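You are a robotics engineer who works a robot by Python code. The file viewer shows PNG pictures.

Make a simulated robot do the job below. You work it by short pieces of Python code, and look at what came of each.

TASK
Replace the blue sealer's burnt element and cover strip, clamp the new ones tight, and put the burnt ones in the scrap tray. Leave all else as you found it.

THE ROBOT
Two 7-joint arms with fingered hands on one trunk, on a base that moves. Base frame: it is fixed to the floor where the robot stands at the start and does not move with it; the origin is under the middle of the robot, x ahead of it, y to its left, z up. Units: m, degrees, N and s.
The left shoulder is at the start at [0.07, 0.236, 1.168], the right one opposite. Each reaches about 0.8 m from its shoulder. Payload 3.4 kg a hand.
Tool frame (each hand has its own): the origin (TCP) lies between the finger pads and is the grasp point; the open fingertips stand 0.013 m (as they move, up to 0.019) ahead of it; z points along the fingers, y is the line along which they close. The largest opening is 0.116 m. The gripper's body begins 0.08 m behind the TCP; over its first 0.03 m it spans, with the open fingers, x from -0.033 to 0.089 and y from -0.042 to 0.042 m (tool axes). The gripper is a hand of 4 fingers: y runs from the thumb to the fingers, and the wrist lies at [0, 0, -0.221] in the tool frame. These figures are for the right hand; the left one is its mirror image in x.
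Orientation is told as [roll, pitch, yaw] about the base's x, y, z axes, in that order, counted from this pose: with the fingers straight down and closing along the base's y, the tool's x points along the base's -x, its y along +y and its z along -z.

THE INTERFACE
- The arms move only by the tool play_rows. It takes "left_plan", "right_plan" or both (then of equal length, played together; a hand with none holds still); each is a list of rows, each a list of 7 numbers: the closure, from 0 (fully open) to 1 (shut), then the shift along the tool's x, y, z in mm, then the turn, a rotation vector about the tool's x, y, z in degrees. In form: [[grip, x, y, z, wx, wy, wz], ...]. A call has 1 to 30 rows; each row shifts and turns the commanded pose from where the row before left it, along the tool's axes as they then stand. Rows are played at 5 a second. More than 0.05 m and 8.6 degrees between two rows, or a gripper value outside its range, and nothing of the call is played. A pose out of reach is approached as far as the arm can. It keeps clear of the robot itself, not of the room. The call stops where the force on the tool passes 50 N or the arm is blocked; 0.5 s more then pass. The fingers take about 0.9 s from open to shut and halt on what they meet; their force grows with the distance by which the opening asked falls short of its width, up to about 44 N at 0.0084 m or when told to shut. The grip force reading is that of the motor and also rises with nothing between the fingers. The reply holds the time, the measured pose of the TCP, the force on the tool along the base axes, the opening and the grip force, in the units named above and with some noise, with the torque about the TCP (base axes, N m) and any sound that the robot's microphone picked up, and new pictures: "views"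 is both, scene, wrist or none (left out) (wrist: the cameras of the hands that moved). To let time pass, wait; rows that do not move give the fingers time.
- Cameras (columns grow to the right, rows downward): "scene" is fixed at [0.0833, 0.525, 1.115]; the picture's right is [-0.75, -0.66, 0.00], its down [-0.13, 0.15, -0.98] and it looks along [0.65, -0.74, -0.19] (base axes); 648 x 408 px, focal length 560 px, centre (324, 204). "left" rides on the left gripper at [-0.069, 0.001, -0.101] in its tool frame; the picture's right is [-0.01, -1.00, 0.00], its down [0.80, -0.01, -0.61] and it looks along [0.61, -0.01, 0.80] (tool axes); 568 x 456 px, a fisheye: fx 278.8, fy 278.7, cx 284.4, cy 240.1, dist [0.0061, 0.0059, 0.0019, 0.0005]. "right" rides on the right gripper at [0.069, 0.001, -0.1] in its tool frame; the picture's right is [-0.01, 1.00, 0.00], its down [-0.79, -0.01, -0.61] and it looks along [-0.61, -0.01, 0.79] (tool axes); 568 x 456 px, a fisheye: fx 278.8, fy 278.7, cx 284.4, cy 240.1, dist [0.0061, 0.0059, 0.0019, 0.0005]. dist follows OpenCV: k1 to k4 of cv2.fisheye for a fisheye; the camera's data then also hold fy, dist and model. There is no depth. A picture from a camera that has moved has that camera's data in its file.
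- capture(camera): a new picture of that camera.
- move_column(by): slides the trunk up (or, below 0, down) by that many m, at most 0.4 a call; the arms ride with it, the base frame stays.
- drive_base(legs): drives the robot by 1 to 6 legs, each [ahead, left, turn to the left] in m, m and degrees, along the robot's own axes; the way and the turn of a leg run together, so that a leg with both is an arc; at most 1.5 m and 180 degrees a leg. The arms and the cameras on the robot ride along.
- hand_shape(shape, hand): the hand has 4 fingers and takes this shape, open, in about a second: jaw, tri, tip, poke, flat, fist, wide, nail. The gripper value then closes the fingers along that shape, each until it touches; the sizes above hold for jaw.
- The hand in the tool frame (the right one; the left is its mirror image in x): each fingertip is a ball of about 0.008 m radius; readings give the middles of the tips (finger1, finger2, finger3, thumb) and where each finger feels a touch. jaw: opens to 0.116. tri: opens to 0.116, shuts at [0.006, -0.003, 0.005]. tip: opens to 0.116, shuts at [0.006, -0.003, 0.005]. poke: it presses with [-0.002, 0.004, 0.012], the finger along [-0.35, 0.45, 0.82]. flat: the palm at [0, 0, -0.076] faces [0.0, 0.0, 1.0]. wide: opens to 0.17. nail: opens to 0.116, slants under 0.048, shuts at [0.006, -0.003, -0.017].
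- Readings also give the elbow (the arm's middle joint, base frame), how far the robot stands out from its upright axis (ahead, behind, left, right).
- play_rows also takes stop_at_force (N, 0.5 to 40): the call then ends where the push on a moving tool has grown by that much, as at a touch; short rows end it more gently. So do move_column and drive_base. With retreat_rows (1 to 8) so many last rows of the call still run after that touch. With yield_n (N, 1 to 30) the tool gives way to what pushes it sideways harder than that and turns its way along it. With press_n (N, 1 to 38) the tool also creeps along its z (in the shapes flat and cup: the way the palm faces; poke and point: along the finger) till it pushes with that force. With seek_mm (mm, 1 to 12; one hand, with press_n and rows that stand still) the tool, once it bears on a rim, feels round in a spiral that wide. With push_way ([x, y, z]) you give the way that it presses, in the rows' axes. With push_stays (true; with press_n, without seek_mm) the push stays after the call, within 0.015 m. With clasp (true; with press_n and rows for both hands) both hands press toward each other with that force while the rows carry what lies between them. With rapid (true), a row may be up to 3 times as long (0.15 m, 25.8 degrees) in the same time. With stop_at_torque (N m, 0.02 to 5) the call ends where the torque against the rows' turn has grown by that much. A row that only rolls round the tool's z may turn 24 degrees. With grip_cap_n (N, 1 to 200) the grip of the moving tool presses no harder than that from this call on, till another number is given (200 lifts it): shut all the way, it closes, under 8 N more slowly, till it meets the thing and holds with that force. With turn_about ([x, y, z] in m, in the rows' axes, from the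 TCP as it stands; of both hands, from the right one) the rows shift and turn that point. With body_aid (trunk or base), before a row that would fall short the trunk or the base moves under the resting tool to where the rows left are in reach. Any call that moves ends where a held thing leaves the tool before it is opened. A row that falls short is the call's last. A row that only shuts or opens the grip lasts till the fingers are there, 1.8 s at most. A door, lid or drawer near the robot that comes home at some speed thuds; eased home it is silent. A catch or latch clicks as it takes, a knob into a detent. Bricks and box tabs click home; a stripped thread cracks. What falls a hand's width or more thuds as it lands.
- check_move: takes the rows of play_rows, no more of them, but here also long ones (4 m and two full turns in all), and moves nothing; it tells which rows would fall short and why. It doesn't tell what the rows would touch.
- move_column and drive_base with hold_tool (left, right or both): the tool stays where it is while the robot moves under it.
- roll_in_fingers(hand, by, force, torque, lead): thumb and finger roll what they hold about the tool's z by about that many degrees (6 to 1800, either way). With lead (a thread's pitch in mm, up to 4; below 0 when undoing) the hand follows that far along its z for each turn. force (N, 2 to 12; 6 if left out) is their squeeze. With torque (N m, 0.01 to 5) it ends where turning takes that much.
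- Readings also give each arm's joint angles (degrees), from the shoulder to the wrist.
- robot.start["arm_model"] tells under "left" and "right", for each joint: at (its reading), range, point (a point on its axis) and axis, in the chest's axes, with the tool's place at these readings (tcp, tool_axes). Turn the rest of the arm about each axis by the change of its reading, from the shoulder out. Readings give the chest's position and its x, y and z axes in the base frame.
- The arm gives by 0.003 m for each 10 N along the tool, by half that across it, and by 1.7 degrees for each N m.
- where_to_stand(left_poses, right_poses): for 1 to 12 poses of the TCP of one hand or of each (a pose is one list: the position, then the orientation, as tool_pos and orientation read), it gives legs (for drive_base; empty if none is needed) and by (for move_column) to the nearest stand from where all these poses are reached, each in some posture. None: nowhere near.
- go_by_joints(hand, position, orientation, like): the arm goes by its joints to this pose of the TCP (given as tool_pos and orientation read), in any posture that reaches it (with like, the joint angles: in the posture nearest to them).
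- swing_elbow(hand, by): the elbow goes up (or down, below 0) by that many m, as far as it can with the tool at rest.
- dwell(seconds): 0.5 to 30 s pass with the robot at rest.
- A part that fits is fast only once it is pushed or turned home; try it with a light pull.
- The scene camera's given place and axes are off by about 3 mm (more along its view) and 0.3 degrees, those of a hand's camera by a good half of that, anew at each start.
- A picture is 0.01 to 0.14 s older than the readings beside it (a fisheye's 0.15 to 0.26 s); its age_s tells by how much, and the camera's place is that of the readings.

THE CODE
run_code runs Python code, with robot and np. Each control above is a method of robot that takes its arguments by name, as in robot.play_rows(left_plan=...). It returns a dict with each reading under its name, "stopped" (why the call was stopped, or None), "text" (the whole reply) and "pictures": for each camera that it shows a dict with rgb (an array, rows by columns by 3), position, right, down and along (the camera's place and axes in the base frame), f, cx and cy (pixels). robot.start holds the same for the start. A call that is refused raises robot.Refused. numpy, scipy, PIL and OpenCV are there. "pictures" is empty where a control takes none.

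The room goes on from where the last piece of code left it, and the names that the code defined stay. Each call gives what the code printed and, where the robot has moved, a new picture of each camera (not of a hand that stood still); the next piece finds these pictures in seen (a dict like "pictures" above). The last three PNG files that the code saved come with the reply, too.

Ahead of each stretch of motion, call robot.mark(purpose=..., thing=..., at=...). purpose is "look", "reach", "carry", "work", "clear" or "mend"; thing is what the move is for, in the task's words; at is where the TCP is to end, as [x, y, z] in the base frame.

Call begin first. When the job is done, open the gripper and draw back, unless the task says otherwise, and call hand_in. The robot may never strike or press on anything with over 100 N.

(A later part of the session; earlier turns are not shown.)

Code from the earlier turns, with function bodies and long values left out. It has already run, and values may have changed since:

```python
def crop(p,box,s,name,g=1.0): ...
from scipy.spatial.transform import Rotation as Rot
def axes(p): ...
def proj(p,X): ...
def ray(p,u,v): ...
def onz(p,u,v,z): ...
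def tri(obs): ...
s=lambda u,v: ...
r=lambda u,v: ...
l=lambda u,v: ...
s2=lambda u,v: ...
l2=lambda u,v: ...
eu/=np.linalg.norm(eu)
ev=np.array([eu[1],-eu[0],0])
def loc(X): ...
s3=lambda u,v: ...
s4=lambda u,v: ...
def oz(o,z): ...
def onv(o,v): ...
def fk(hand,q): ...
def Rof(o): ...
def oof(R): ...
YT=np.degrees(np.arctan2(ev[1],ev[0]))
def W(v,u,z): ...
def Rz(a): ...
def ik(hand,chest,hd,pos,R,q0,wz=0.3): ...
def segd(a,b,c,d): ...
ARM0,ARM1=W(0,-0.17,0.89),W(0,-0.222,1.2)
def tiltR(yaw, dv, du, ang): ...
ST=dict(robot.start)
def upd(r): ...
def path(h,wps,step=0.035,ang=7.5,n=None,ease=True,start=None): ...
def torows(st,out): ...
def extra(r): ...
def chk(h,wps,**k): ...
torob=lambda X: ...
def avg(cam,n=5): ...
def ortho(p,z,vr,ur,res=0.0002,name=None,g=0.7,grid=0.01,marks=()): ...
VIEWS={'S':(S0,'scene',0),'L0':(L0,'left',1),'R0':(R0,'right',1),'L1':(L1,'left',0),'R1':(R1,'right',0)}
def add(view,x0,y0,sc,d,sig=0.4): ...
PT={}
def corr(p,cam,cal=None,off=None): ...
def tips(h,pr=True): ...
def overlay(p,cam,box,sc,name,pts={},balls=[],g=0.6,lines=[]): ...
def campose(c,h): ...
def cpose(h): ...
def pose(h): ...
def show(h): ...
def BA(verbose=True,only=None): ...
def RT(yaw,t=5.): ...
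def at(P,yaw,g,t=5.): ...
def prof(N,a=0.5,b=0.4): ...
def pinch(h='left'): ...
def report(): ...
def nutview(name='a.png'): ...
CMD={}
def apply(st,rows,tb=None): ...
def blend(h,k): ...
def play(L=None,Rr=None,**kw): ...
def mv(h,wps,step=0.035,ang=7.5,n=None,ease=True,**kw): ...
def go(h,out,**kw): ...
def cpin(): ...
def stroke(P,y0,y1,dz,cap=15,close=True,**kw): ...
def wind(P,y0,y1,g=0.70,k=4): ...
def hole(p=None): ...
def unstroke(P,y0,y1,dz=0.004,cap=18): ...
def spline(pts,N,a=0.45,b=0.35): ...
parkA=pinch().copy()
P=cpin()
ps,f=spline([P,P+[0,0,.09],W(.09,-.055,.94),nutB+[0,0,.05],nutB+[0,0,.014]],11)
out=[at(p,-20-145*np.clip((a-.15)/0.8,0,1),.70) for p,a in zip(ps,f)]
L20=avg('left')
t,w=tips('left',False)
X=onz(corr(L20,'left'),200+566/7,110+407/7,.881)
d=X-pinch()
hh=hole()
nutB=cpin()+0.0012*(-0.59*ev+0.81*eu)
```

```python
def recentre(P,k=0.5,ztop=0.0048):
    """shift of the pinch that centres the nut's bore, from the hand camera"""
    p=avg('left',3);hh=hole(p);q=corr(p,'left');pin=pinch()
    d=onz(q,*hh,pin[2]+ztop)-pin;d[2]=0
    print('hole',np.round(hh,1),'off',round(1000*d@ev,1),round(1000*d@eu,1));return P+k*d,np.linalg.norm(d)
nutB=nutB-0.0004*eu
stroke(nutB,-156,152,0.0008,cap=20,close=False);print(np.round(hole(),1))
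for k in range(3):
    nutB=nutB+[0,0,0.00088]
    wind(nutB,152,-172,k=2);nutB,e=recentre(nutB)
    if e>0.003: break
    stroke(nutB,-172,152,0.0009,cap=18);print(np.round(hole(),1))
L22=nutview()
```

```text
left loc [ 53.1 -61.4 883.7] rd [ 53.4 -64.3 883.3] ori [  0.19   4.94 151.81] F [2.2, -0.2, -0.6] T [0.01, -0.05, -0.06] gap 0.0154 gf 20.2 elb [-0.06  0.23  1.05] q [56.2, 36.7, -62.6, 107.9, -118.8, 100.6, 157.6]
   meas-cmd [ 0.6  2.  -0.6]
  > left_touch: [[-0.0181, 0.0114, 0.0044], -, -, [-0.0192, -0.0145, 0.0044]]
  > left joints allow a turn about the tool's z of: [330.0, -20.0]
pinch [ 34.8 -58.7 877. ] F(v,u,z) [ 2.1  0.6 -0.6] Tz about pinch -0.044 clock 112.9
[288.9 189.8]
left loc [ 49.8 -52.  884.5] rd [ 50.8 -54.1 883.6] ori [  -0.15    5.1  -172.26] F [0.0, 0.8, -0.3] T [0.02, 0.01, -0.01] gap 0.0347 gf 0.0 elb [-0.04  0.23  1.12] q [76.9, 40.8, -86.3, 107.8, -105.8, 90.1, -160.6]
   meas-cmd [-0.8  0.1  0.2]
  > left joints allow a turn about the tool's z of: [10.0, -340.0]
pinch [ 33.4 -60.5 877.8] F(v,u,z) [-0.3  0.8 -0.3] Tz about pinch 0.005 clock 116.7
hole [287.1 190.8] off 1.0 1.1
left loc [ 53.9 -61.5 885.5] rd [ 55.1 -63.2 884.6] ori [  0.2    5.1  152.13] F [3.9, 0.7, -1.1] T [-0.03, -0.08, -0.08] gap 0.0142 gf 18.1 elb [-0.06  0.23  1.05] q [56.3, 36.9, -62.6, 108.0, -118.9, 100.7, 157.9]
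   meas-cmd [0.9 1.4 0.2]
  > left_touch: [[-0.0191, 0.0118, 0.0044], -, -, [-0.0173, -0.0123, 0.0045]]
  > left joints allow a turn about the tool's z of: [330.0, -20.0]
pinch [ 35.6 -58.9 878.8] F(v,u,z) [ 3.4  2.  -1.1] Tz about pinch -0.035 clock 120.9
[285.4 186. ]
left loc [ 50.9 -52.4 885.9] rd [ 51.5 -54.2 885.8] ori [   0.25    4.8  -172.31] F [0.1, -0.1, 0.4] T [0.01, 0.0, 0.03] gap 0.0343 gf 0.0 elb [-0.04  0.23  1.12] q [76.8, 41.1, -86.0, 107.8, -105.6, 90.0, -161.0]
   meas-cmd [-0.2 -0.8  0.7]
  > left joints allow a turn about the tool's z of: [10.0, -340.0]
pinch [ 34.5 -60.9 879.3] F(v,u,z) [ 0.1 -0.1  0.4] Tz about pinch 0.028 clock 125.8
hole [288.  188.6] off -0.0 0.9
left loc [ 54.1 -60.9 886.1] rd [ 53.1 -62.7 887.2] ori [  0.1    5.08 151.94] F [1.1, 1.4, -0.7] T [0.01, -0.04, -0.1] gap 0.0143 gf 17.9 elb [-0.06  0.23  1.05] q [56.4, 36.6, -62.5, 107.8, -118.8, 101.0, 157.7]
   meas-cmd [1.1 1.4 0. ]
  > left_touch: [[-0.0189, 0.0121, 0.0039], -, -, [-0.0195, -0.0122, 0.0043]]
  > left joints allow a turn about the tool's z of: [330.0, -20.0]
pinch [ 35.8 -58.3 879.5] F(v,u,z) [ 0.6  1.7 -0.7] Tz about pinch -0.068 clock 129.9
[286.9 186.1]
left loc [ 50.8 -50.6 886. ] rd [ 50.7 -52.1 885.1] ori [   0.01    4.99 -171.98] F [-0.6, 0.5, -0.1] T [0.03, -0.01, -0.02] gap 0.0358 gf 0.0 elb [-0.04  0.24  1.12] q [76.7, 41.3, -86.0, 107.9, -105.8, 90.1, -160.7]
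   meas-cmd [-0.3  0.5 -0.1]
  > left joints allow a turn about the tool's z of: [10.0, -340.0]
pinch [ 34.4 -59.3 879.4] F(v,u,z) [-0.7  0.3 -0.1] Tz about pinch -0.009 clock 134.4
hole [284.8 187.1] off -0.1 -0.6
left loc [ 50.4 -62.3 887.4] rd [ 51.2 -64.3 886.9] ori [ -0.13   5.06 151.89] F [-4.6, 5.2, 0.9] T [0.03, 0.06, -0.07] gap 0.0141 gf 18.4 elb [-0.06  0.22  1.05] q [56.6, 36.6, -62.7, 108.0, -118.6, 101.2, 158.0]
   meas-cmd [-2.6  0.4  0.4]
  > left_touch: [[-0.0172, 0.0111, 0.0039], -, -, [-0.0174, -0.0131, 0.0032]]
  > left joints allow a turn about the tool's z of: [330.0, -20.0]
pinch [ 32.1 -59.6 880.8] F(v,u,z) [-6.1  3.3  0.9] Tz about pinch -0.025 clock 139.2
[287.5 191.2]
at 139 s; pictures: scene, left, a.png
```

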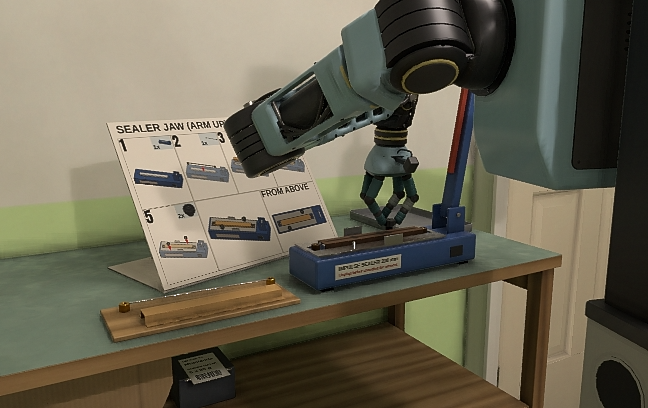

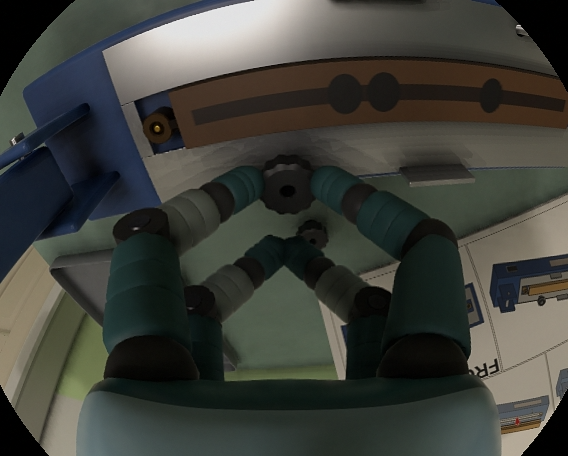

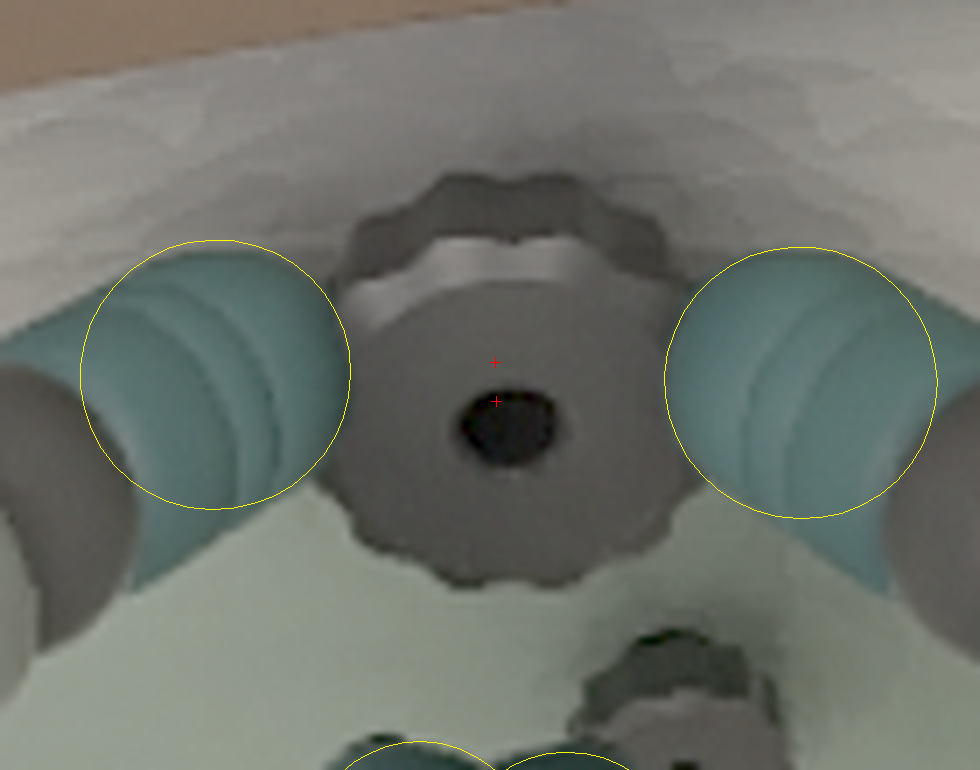

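```python
for k in range(2):
    nutB=nutB+[0,0,0.00088]
    wind(nutB,152,-172,k=2);nutB,e=recentre(nutB)
    if e>0.003: break
    fz=unstroke(nutB,-172,152,dz=0.0028)
    if fz>-1.5: break
L22=nutview();S22=avg('scene');crop(S22,(365,195,415,245),16,'c.png',0.6)
```

```text
left loc [ 50.  -52.6 885.8] rd [ 50.6 -54.3 884.2] ori [  -0.08    5.11 -171.95] F [0.3, -0.2, -0.1] T [0.01, 0.0, 0.02] gap 0.0337 gf 0.0 elb [-0.04  0.23  1.12] q [76.9, 40.7, -86.2, 107.7, -105.7, 90.4, -160.4]
   meas-cmd [-1.  -1.2 -1.2]
  > left joints allow a turn about the tool's z of: [10.0, -340.0]
pinch [ 33.7 -61.2 879.1] F(v,u,z) [ 0.3 -0.1 -0.1] Tz about pinch 0.016 clock 144.9
hole [289.  192.6] off 1.4 2.2
left loc [ 52.6 -61.5 889.6] rd [ 54.3 -64.1 890.1] ori [  0.05   5.03 152.13] F [2.0, -3.1, -3.0] T [-0.01, -0.1, -0.02] gap 0.0156 gf 17.9 elb [-0.06  0.23  1.06] q [57.0, 37.0, -62.7, 108.4, -118.1, 101.1, 158.2]
   meas-cmd [-1.1  0.1 -0.2]
  > left_touch: [[-0.0189, 0.0129, 0.0049], -, -, [-0.0177, -0.0122, 0.0037]]
  > left joints allow a turn about the tool's z of: [330.0, -20.0]
pinch [ 34.3 -58.8 882.9] F(v,u,z) [ 2.9 -2.2 -3. ] Tz about pinch -0.053 clock 149.1
mean [2.25, -1.66, -2.2] hole [286.3 185.8]
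left loc [ 49.4 -49.7 889. ] rd [ 49.8 -52.7 888.8] ori [   0.33    4.86 -172.01] F [0.9, 0.4, 0.3] T [-0.02, 0.05, 0.0] gap 0.0356 gf 0.0 elb [-0.04  0.24  1.12] q [76.8, 41.5, -85.6, 108.4, -105.6, 90.2, -160.6]
   meas-cmd [-2.3  0.6  1.2]
  > left joints allow a turn about the tool's z of: [10.0, -340.0]
pinch [ 33.1 -58.4 882.5] F(v,u,z) [0.7 0.7 0.3] Tz about pinch 0.005 clock 153.6
hole [283.4 186.6] off -0.0 -1.1
left loc [ 54.4 -62.4 888.8] rd [ 54.2 -63.2 889.7] ori [  0.25   5.13 151.81] F [0.1, 0.7, 0.2] T [0.04, 0.02, 0.01] gap 0.0138 gf 7.9 elb [-0.06  0.23  1.06] q [57.8, 37.3, -63.2, 108.1, -117.4, 100.6, 157.9]
   meas-cmd [ 0.7 -0.2 -1.8]
  > left_touch: [[-0.0177, 0.0127, 0.0043], -, -, [-0.0182, -0.0125, 0.004]]
  > left joints allow a turn about the tool's z of: [330.0, -20.0]
pinch [ 36.1 -59.7 882.1] F(v,u,z) [-0.1  0.7  0.2] Tz about pinch 0.022 clock 158.0
mean [-0.19, 0.75, 0.06] hole [284.8 187.7]
at 158 s; pictures: scene, left, a.png, c.png
```

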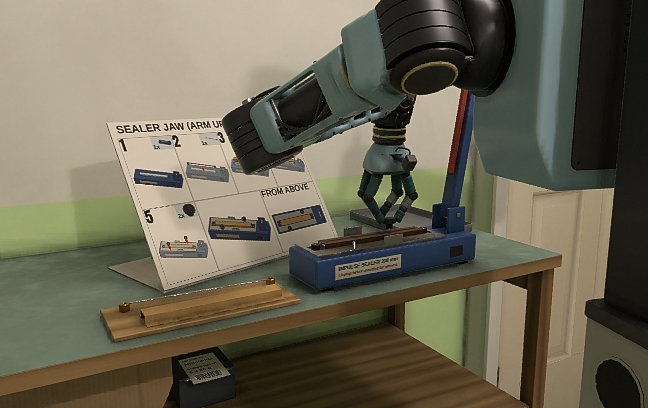

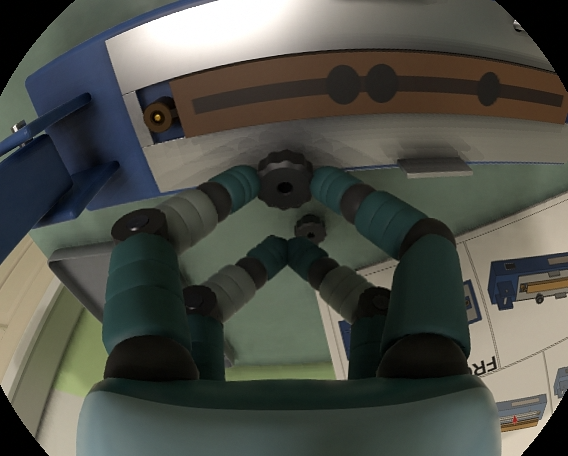

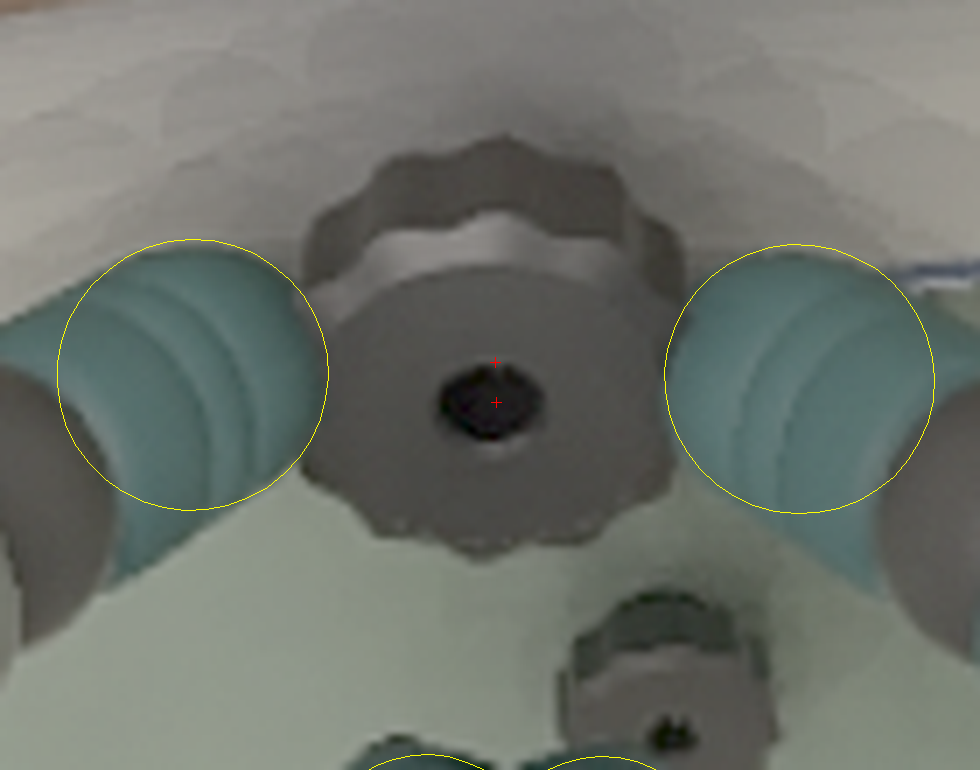

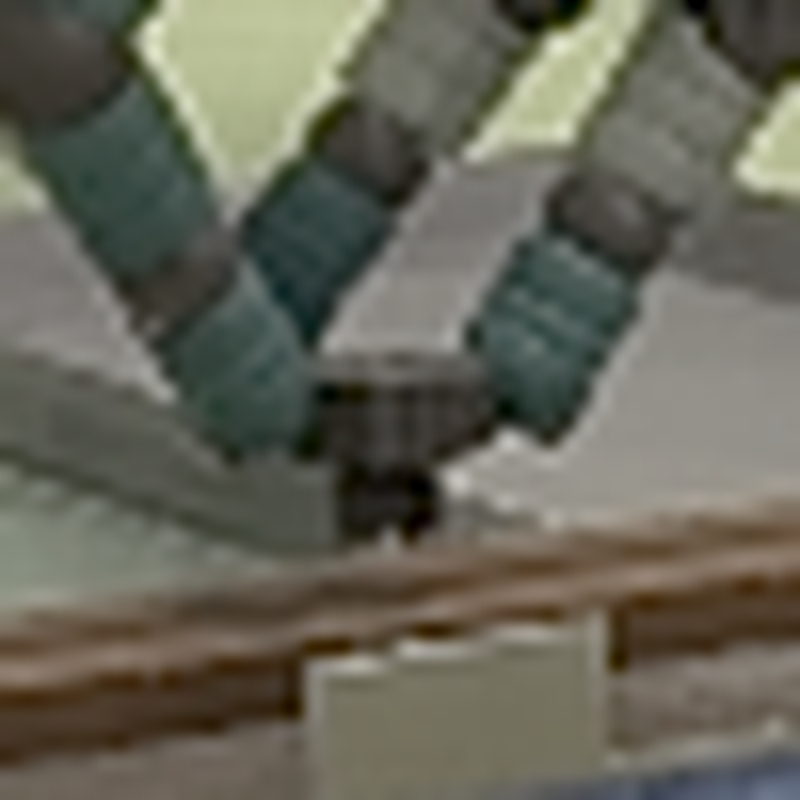

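```python
P=cpin();print(loc(P))
robot.mark(purpose='carry',thing="the far thumb nut, off its stud",at=at(P+[0,0,.02],152,1)[0].tolist())
go('left',[at(P+[0,0,z],152,1) for z in [.002,.005,.010,.015,.020]],stop_at_force=5);report();L23=nutview();S23=avg('scene')
crop(S23,(365,185,415,235),16,'c.png',0.6)
```

```text
[ 0.0355 -0.0595  0.8835]
left loc [ 55.2 -63.1 909.2] rd [ 54.5 -63.  909.2] ori [  0.21   5.31 151.74] F [0.8, 0.2, 0.0] T [0.0, 0.0, 0.01] gap 0.0138 gf 7.9 elb [-0.05  0.22  1.06] q [59.5, 37.0, -61.9, 108.8, -115.6, 102.9, 158.4]
   meas-cmd [ 1.4 -0.9 -1. ]
  > left_touch: [[-0.018, 0.0118, 0.0043], -, -, [-0.019, -0.0121, 0.004]]
  > left joints allow a turn about the tool's z of: [330.0, -20.0]
pinch [ 37.  -60.4 902.4] F(v,u,z) [0.7 0.5 0. ] Tz about pinch 0.020 clock 159.5
at 160 s; pictures: scene, left, a.png, c.png
```

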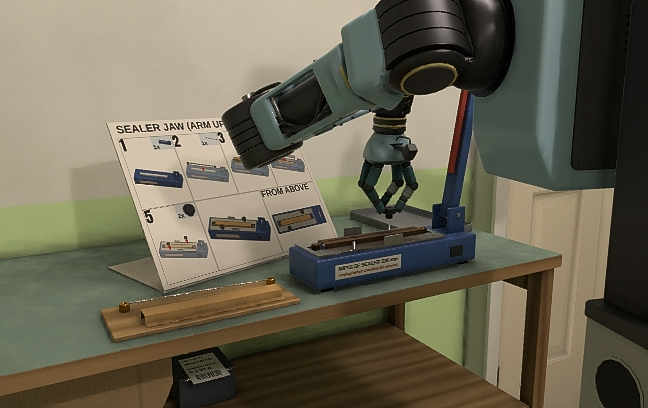

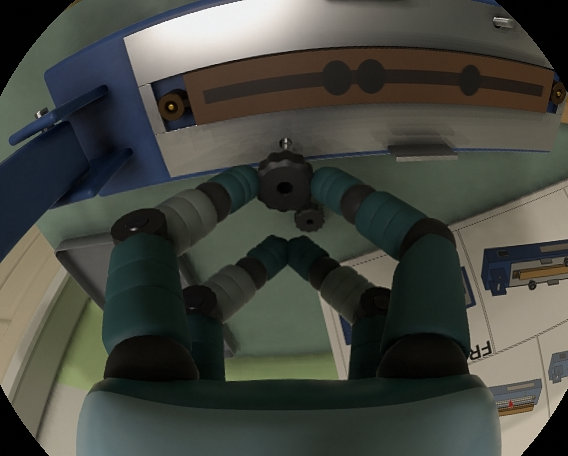

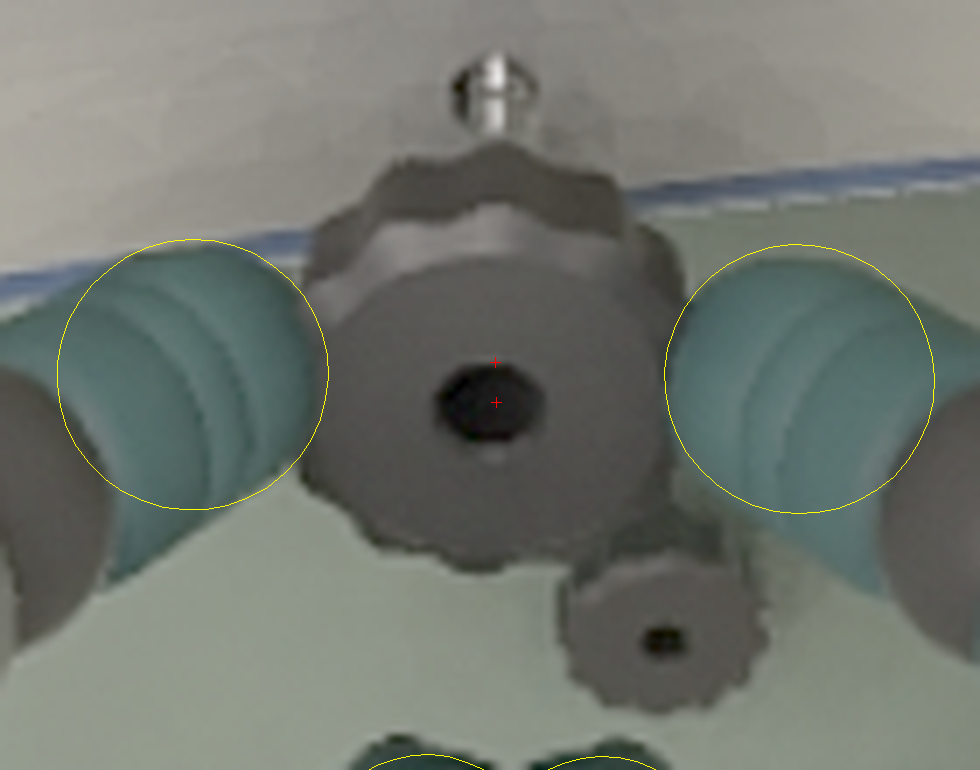

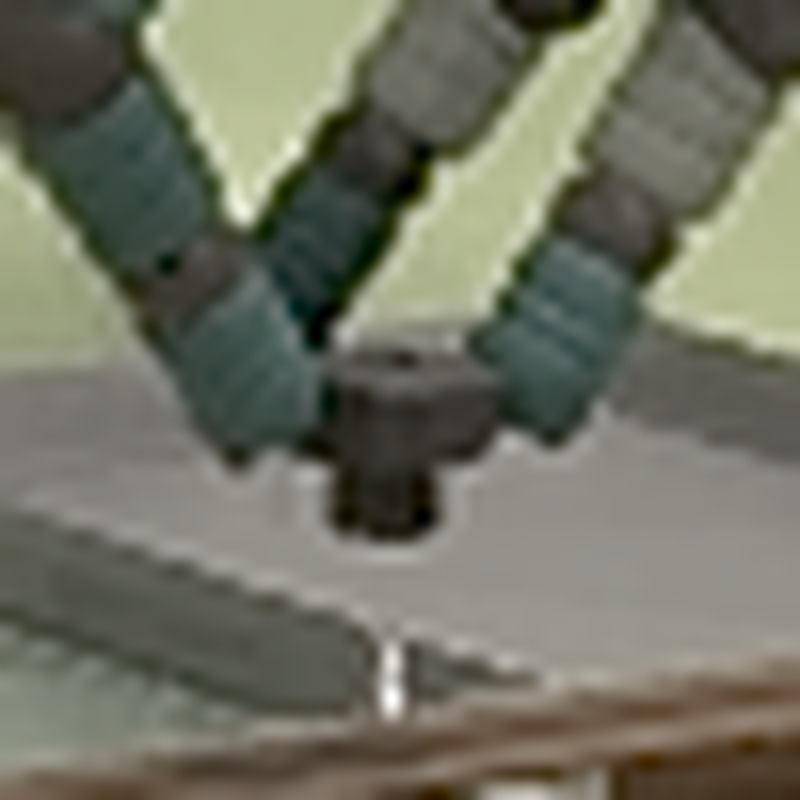

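```python
VIEWS['L23']=(L23,'left',0)
parkB=W(.122,-.110,.818)
robot.mark(purpose='carry',thing="the far thumb nut, to the table",at=at(parkB,110,1)[0].tolist())
P=cpin();ps,f=spline([P,P+[0,0,.012],W(.122,-.11,.93),W(.122,-.11,.89),parkB+[0,0,.009]],9)
out=[at(p,152-42*min(1,a/0.8),1) for p,a in zip(ps,f)]
go('left',out);report()
P=cpin()
go('left',[at(P-[0,0,z],110,1) for z in [.003,.006,.008,.010,.012,.014,.016,.018]],stop_at_force=2.5);report();L24=nutview()
```

```text
left loc [ 133.5 -126.   833.7] rd [ 134.8 -127.2  833. ] ori [  0.03   4.66 109.81] F [0.0, 0.7, -0.3] T [0.02, 0.0, 0.0] gap 0.013 gf 8.0 elb [-0.04  0.15  1.06] q [64.0, 21.1, -70.7, 73.7, -117.0, 86.8, 102.7]
   meas-cmd [-0.3 -1.8  0.1]
  > left_touch: [[-0.0177, 0.0111, 0.0042], -, -, [-0.0192, -0.0129, 0.0035]]
  > left joints allow a turn about the tool's z of: [270.0, -90.0]
pinch [ 121.7 -111.7  827.2] F(v,u,z) [-0.2  0.7 -0.3] Tz about pinch 0.004 clock 161.9
left loc [ 133.  -125.5  823.9] rd [ 133.5 -126.6  823.6] ori [ -0.08   4.74 109.78] F [-0.6, -0.3, 0.3] T [0.04, -0.01, 0.0] gap 0.013 gf 11.8 elb [-0.04  0.15  1.06] q [63.1, 20.9, -71.2, 72.9, -117.5, 85.6, 102.5]
   meas-cmd [-0.7 -0.9  8.2]
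STOPPED stopped in row 7 (left hand): the force on the tool changed by as much as was asked; the commanded pose now lies on the row's line, as far along as the tool got
  > left_touch: [[-0.0181, 0.0123, 0.0044], -, -, [-0.0201, -0.0135, 0.0038]]
  > left joints allow a turn about the tool's z of: [270.0, -90.0]
  > stopped in row 7 (left hand): the force on the tool changed by as much as was asked; the commanded pose now lies on the row's line, as far along as the tool got
pinch [ 121.3 -111.2  817.4] F(v,u,z) [-0.5 -0.5  0.3] Tz about pinch -0.012 clock 163.8
at 164 s; pictures: scene, left, a.png
```

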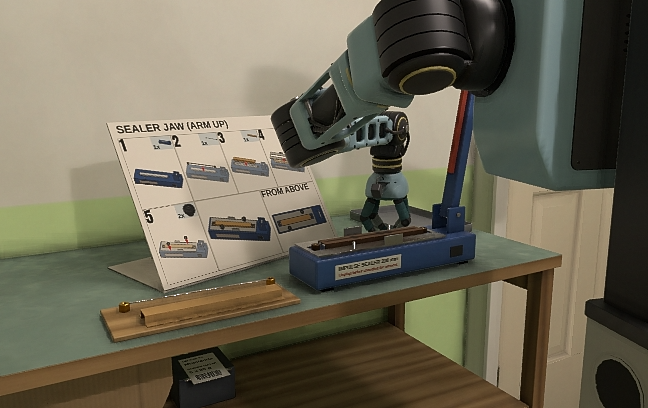

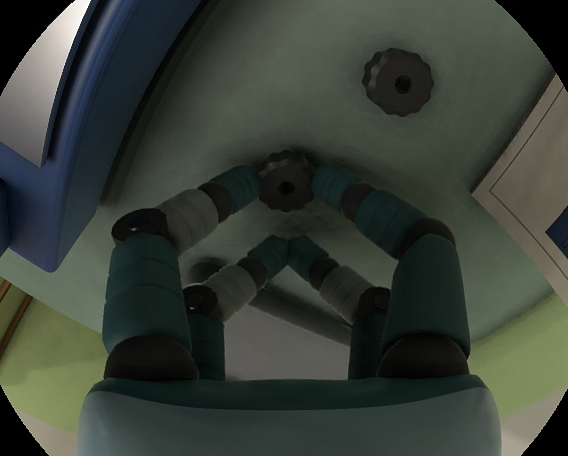

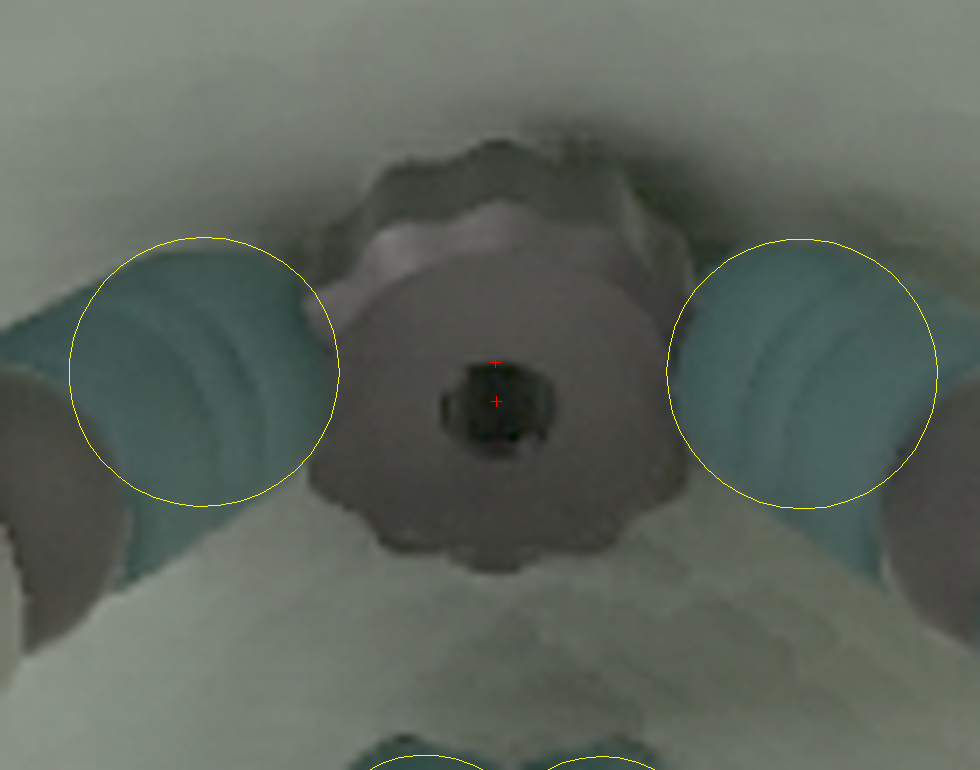

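```python
parkB=pinch().copy()
RL=Rof([0,0,YT+90]);wait=W(.005,.19,.955)
robot.mark(purpose='clear',thing="the far thumb nut",at=wait.tolist())
P=cpin()
out=[at(P,110,.8),at(P,110,.70),at(P+[0,0,.004],110,.70),at(P+[0,0,.02],110,.70)]
p0,R0_=out[-1][:2]
ps,f=spline([p0,p0+[0,0,.13],W(.10,-.05,.97),W(.02,.10,.96),wait],14,0.7)
def slerp(A,B,a): return A@Rot.from_rotvec(a*Rot.from_matrix(A.T@B).as_rotvec()).as_matrix()
out+=[(p,slerp(R0_,RL,np.clip((a-.12)/.8,0,1)),0.70-0.15*np.clip((a-.3)/.7,0,1)) for p,a in zip(ps,f)]
go('left',out)
L25=avg('left');VIEWS['L25']=(L25,'left',0)
overlay(L25,'left',(184,150,384,380),5,'a.png',PT)
```

```text
left loc [  4.  192.4 952.4] rd [  3.5 191.1 951.6] ori [ 0.04  0.24 70.52] F [0.3, -0.1, 0.1] T [0.01, -0.02, 0.02] gap 0.0518 gf 0.0 elb [-0.22  0.4   1.18] q [55.7, 96.2, -56.0, 129.4, -87.5, 87.4, 49.5]
   meas-cmd [-1.   2.4 -2.6]
  > left joints allow a turn about the tool's z of: [220.0, -120.0]
at 168 s; pictures: scene, left, a.png
```

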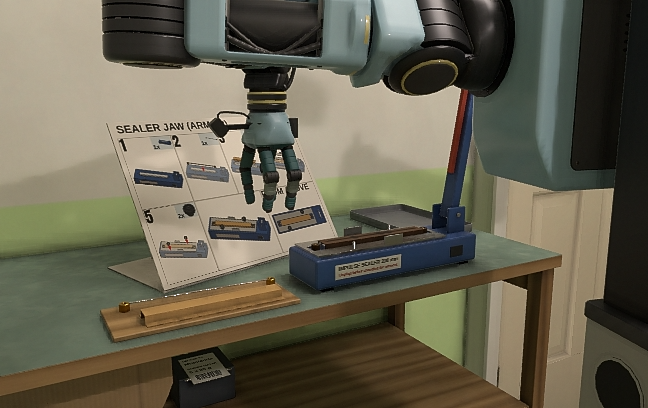

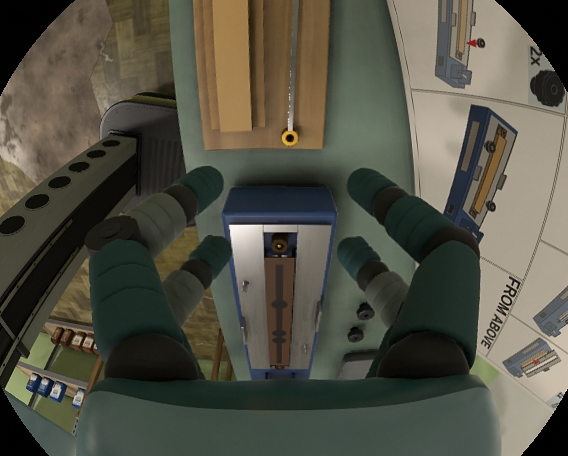

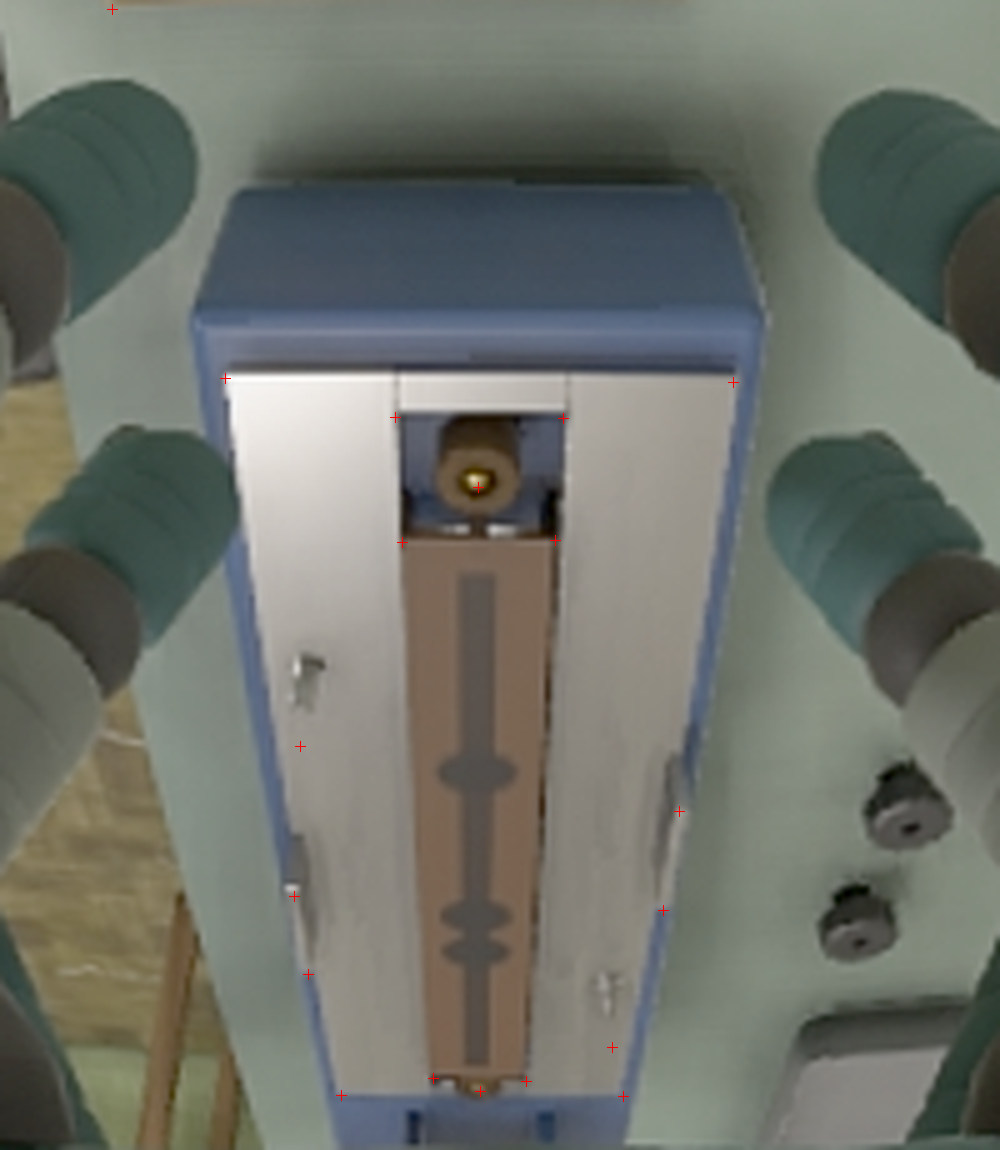

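```python
RF=Rof([0,0,YT+90+19.7]);FC=W(.001,0.0,.8685)
tg=FC+[0,0,.005+.022]
p0,R0_=CMD['right']=pose('right')
ps,f=spline([p0,W(-.16,-.06,.99),W(-.06,0.0,.98),W(0,0,.97),tg],14)
out=[(p,slerp(R0_,RF,min(1,a/.7)),0.0) for p,a in zip(ps,f)]
HP=np.array([[x,y,z] for x in [-.035,.035] for y in [-.076,.076] for z in [0.01,-.06]]+[[.1,y,z] for y in [-.02,.02] for z in [-.09,-.13]])
print([round(min(segd(p+R@h,p+R@h,W(0,-.155,.89),W(0,-.205,1.2)) for h in HP),3) for p,R,g in out])
rows=torows(CMD['right'],out);print(robot.check_move(right_plan=rows)['text'])
robot.mark(purpose='reach',thing="the clamp frame",at=tg.tolist())
go('right',out[:8])
print('forearm clr',segd(np.array(ST['right_elbow']),pose('right')[0]+[0,0,.221],ARM0,ARM1))
OUT=out
```

```text
[np.float64(0.079), np.float64(0.074), np.float64(0.076), np.float64(0.062), np.float64(0.056), np.float64(0.062), np.float64(0.069), np.float64(0.061), np.float64(0.065), np.float64(0.073), np.float64(0.073), np.float64(0.074), np.float64(0.072), np.float64(0.07)]
every row is in reach
right fingertips at the last pose, as now bent (base frame): [[0.574, -0.259, 0.891], [0.574, -0.221, 0.891], [0.706, -0.222, 0.891], [0.706, -0.26, 0.891]]
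right loc [-95.3 -57.3 980.3] rd [-94.1 -54.3 979.9] ori [ 0.3  -0.1  86.89] F [-0.3, 0.4, -0.3] T [0.0, 0.03, -0.01] gap 0.1157 gf 0.0 elb [-0.15 -0.36  1.17] q [89.3, -0.6, -83.9, 100.8, -89.3, 96.1, 69.9]
   meas-cmd [-0.3 -2.3  0.7]
  > right joints allow a turn about the tool's z of: [100.0, -240.0]
forearm clr 0.12056946446130137
at 171 s; pictures: scene, right
```

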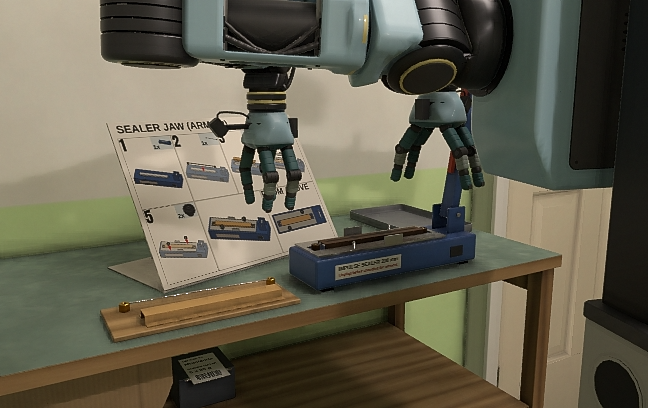

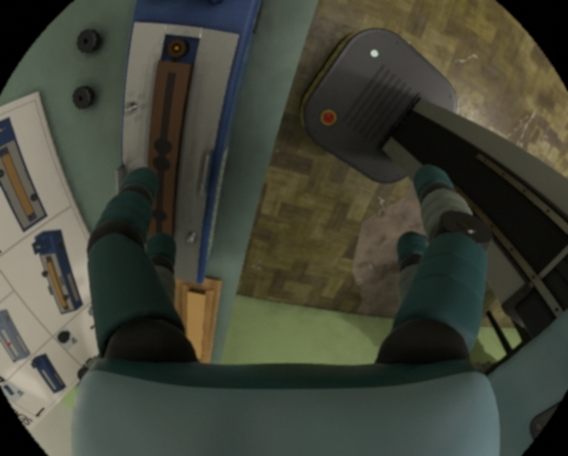

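```python
R2=avg('right');VIEWS['R2']=(R2,'right',0)
go('right',OUT[8:])
print('forearm clr',segd(np.array(ST['right_elbow']),pose('right')[0]+[0,0,.221],ARM0,ARM1))
R3=avg('right');VIEWS['R3']=(R3,'right',0);L26=avg('left')
t,w=tips('right')
overlay(R3,'right',(110,0,460,370),3.5,'a.png',PT,w)
overlay(L26,'left',(204,260,364,380),8,'b.png',PT,w)
overlay(R2,'right',(60,0,270,290),4,'c.png',PT)
```

```text
right loc [  2.5   1.  896. ] rd [  1.2   2.4 895.9] ori [-0.09  0.12 89.94] F [0.7, 0.2, -0.6] T [0.04, 0.02, 0.04] gap 0.1157 gf 0.0 elb [-0.15 -0.27  1.14] q [83.2, -19.5, -92.7, 62.1, -95.7, 86.5, 47.2]
   meas-cmd [1.5 1.  0.5]
  > right joints allow a turn about the tool's z of: [120.0, -210.0]
forearm clr 0.10143140403849822
tips tool [[18.6, 66.4, 5.4], [-19.2, 65.7, 5.0], [-18.9, -66.2, 5.2], [18.4, -65.3, 5.1]] 
 loc [[-53.7, -38.9, 890.5], [-65.8, -3.1, 890.8], [58.5, 41.1, 890.8], [70.2, 5.7, 891.0]]
at 173 s; pictures: scene, right, a.png, b.png, c.png
```

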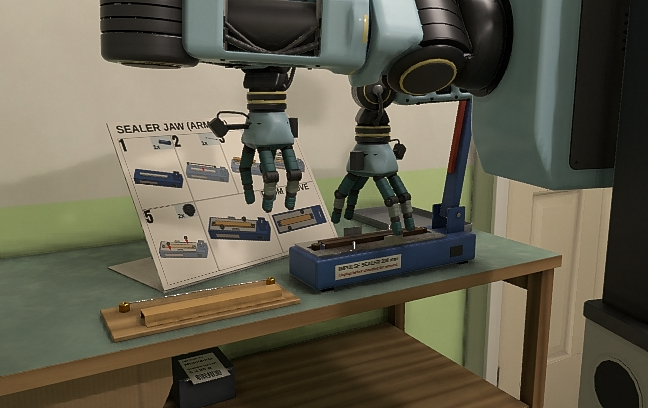

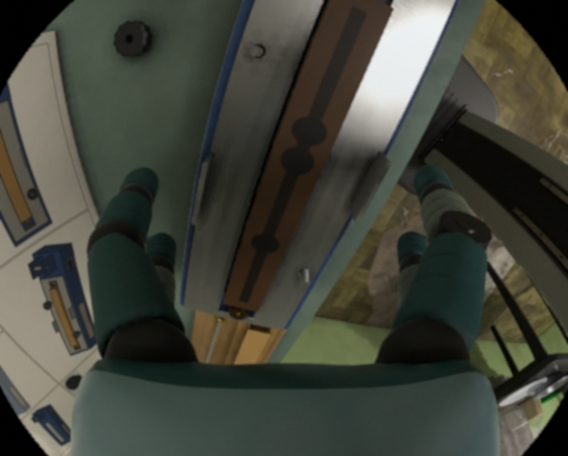

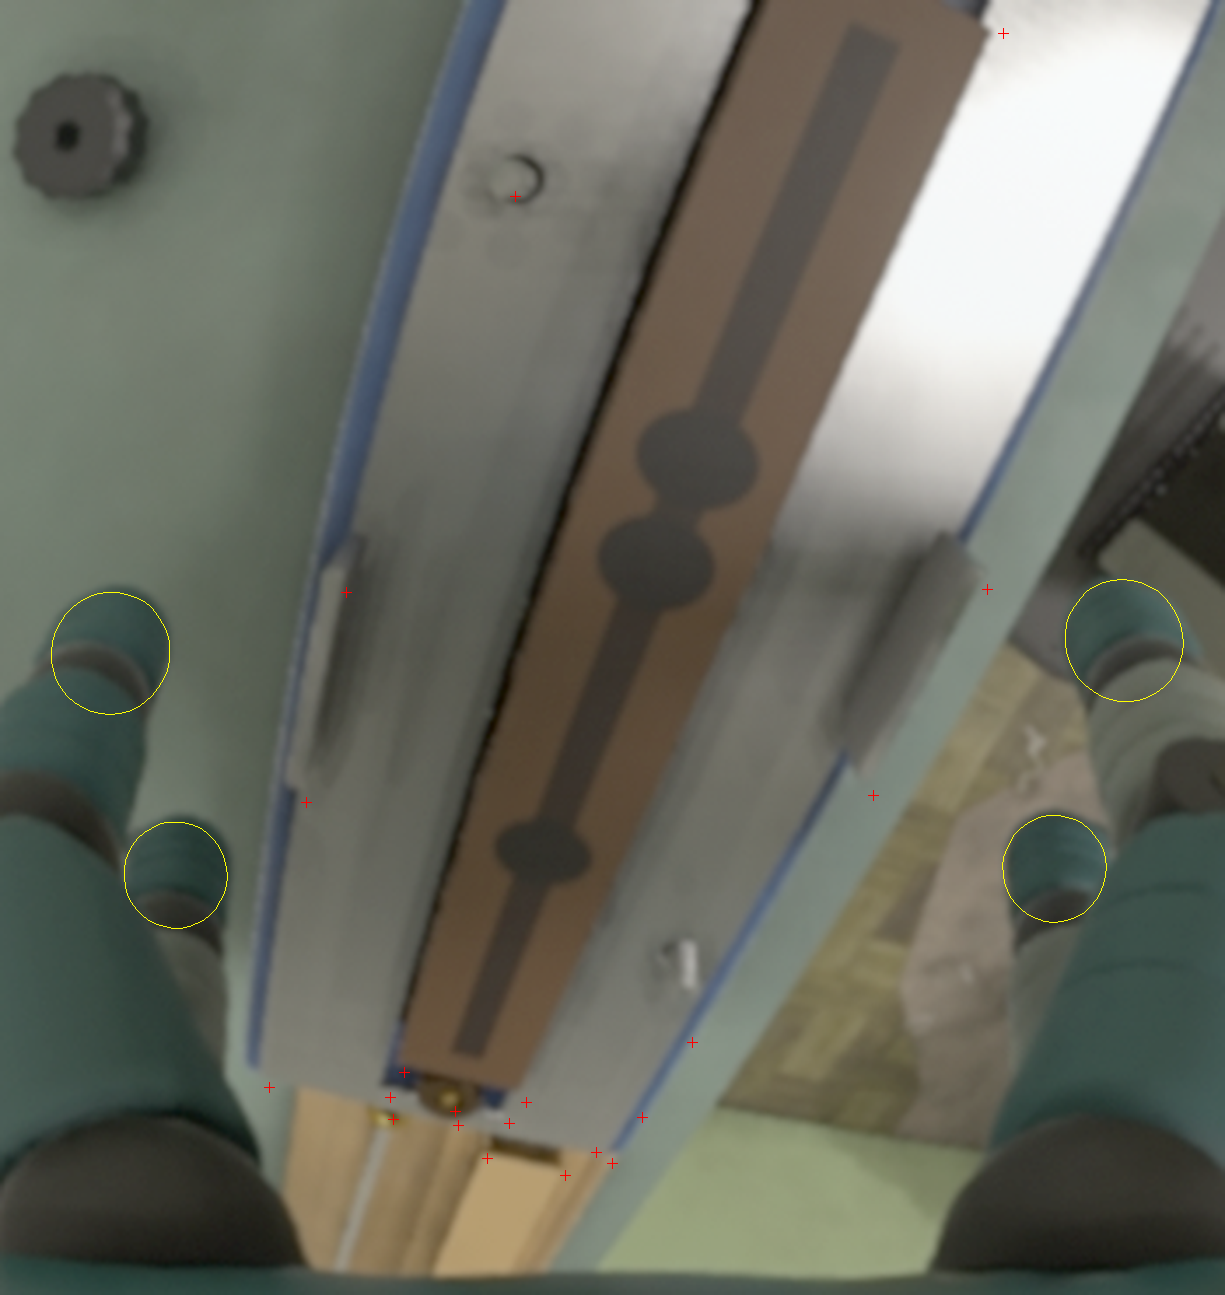

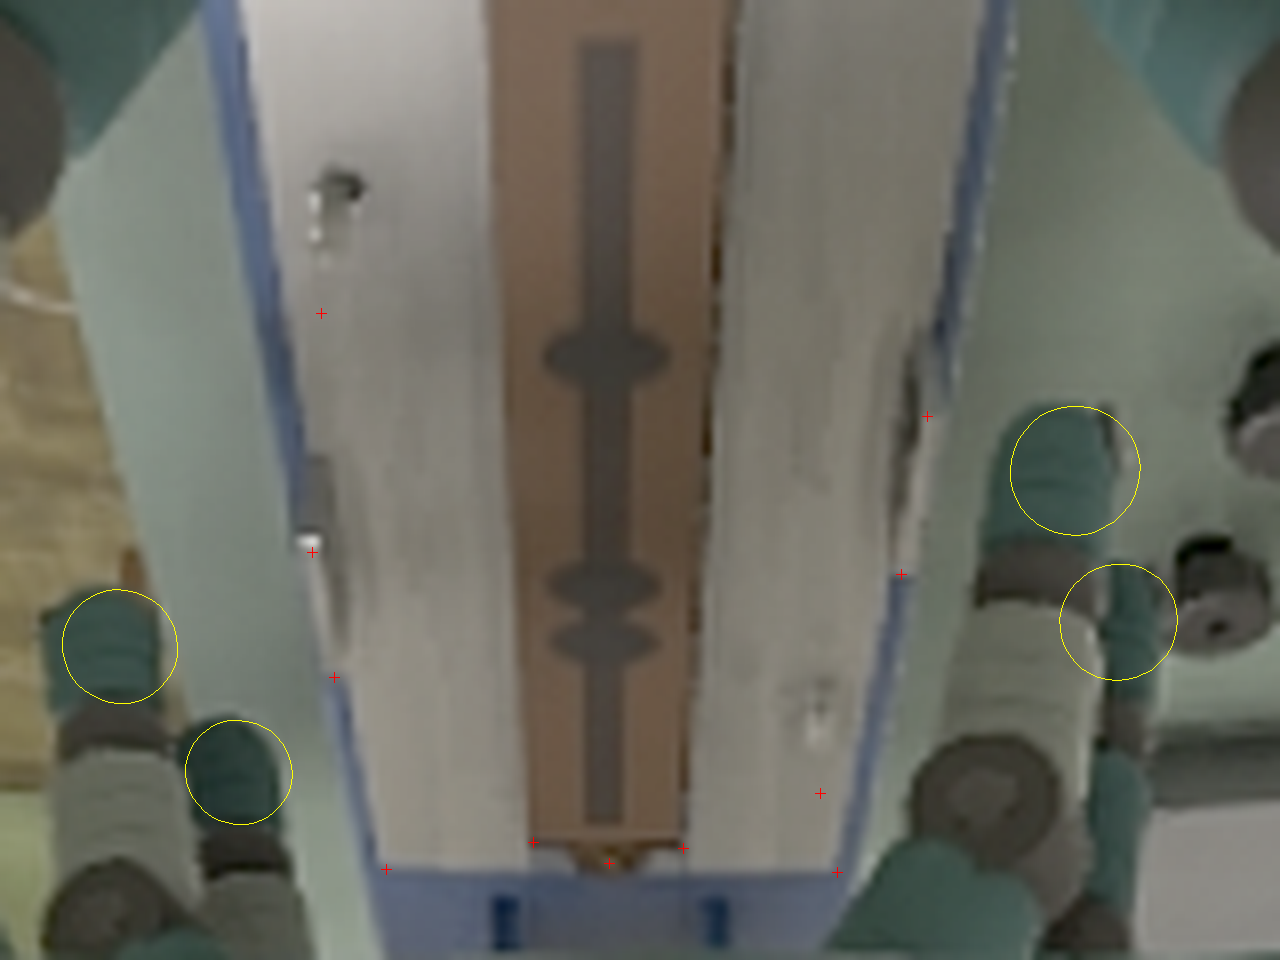

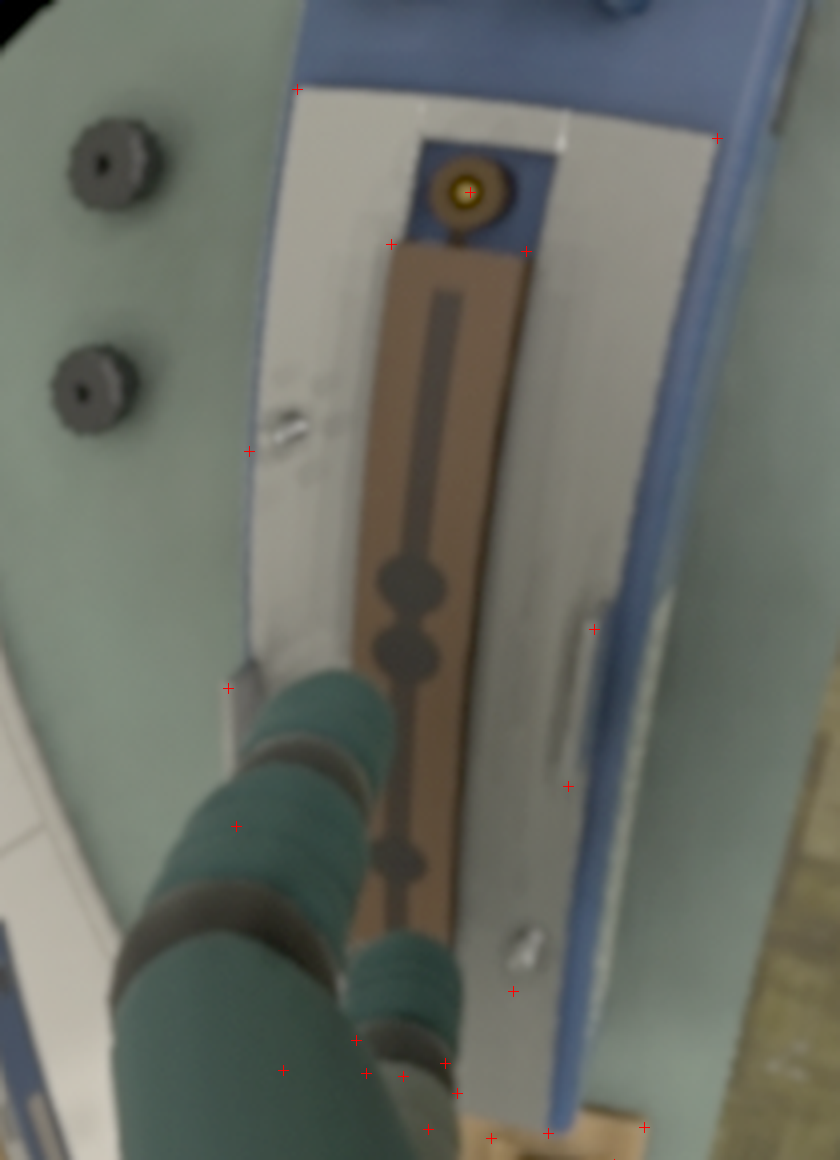

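```python
add('R2',60,0,4,dict(P2=(465,191),pl_farR=(297,85),pl_nearR=(720,135),cov_farR=(396,243),cov_nearR=(525,254),tabN_R=(592,622),tabN_L=(568,772),tabF_R=(228,682),nutA=(82,393),nutB=(102,165)),0.6)
add('R3',110,0,3.5,dict(P1=(450,1100),cov_nearR=(988,32),tabF_R=(335,568),tabF_L=(296,790),tabN_R=(977,572),tabN_L=(862,778),pl_farL=(260,1068),cov_farL=(399,1060),cov_nearL=(520,1090),nutB=(68,135)),0.7)
add('L25',184,150,5,dict(P1=(478,482),pl_nearL=(227,374),pl_farL=(736,374),winNL=(399,412),winFL=(567,411),cov_nearL=(403,540),cov_farL=(555,540),tabN_L=(293,889),nutA=(910,828),nutB=(858,943),pl_farR=(624,1096)))
add('L20',200,110,7,dict(nutA=(184,769)));add('L23',215,130,7,dict(nutA=(664,640)))
crop(L20,(140,0,300,130),8,'a.png',0.6);crop(L23,(110,0,290,190),6,'b.png',0.6);crop(L23,(380,0,568,170),6,'c.png',0.6)
```

```text
at 173 s; pictures: a.png, b.png, c.png
```

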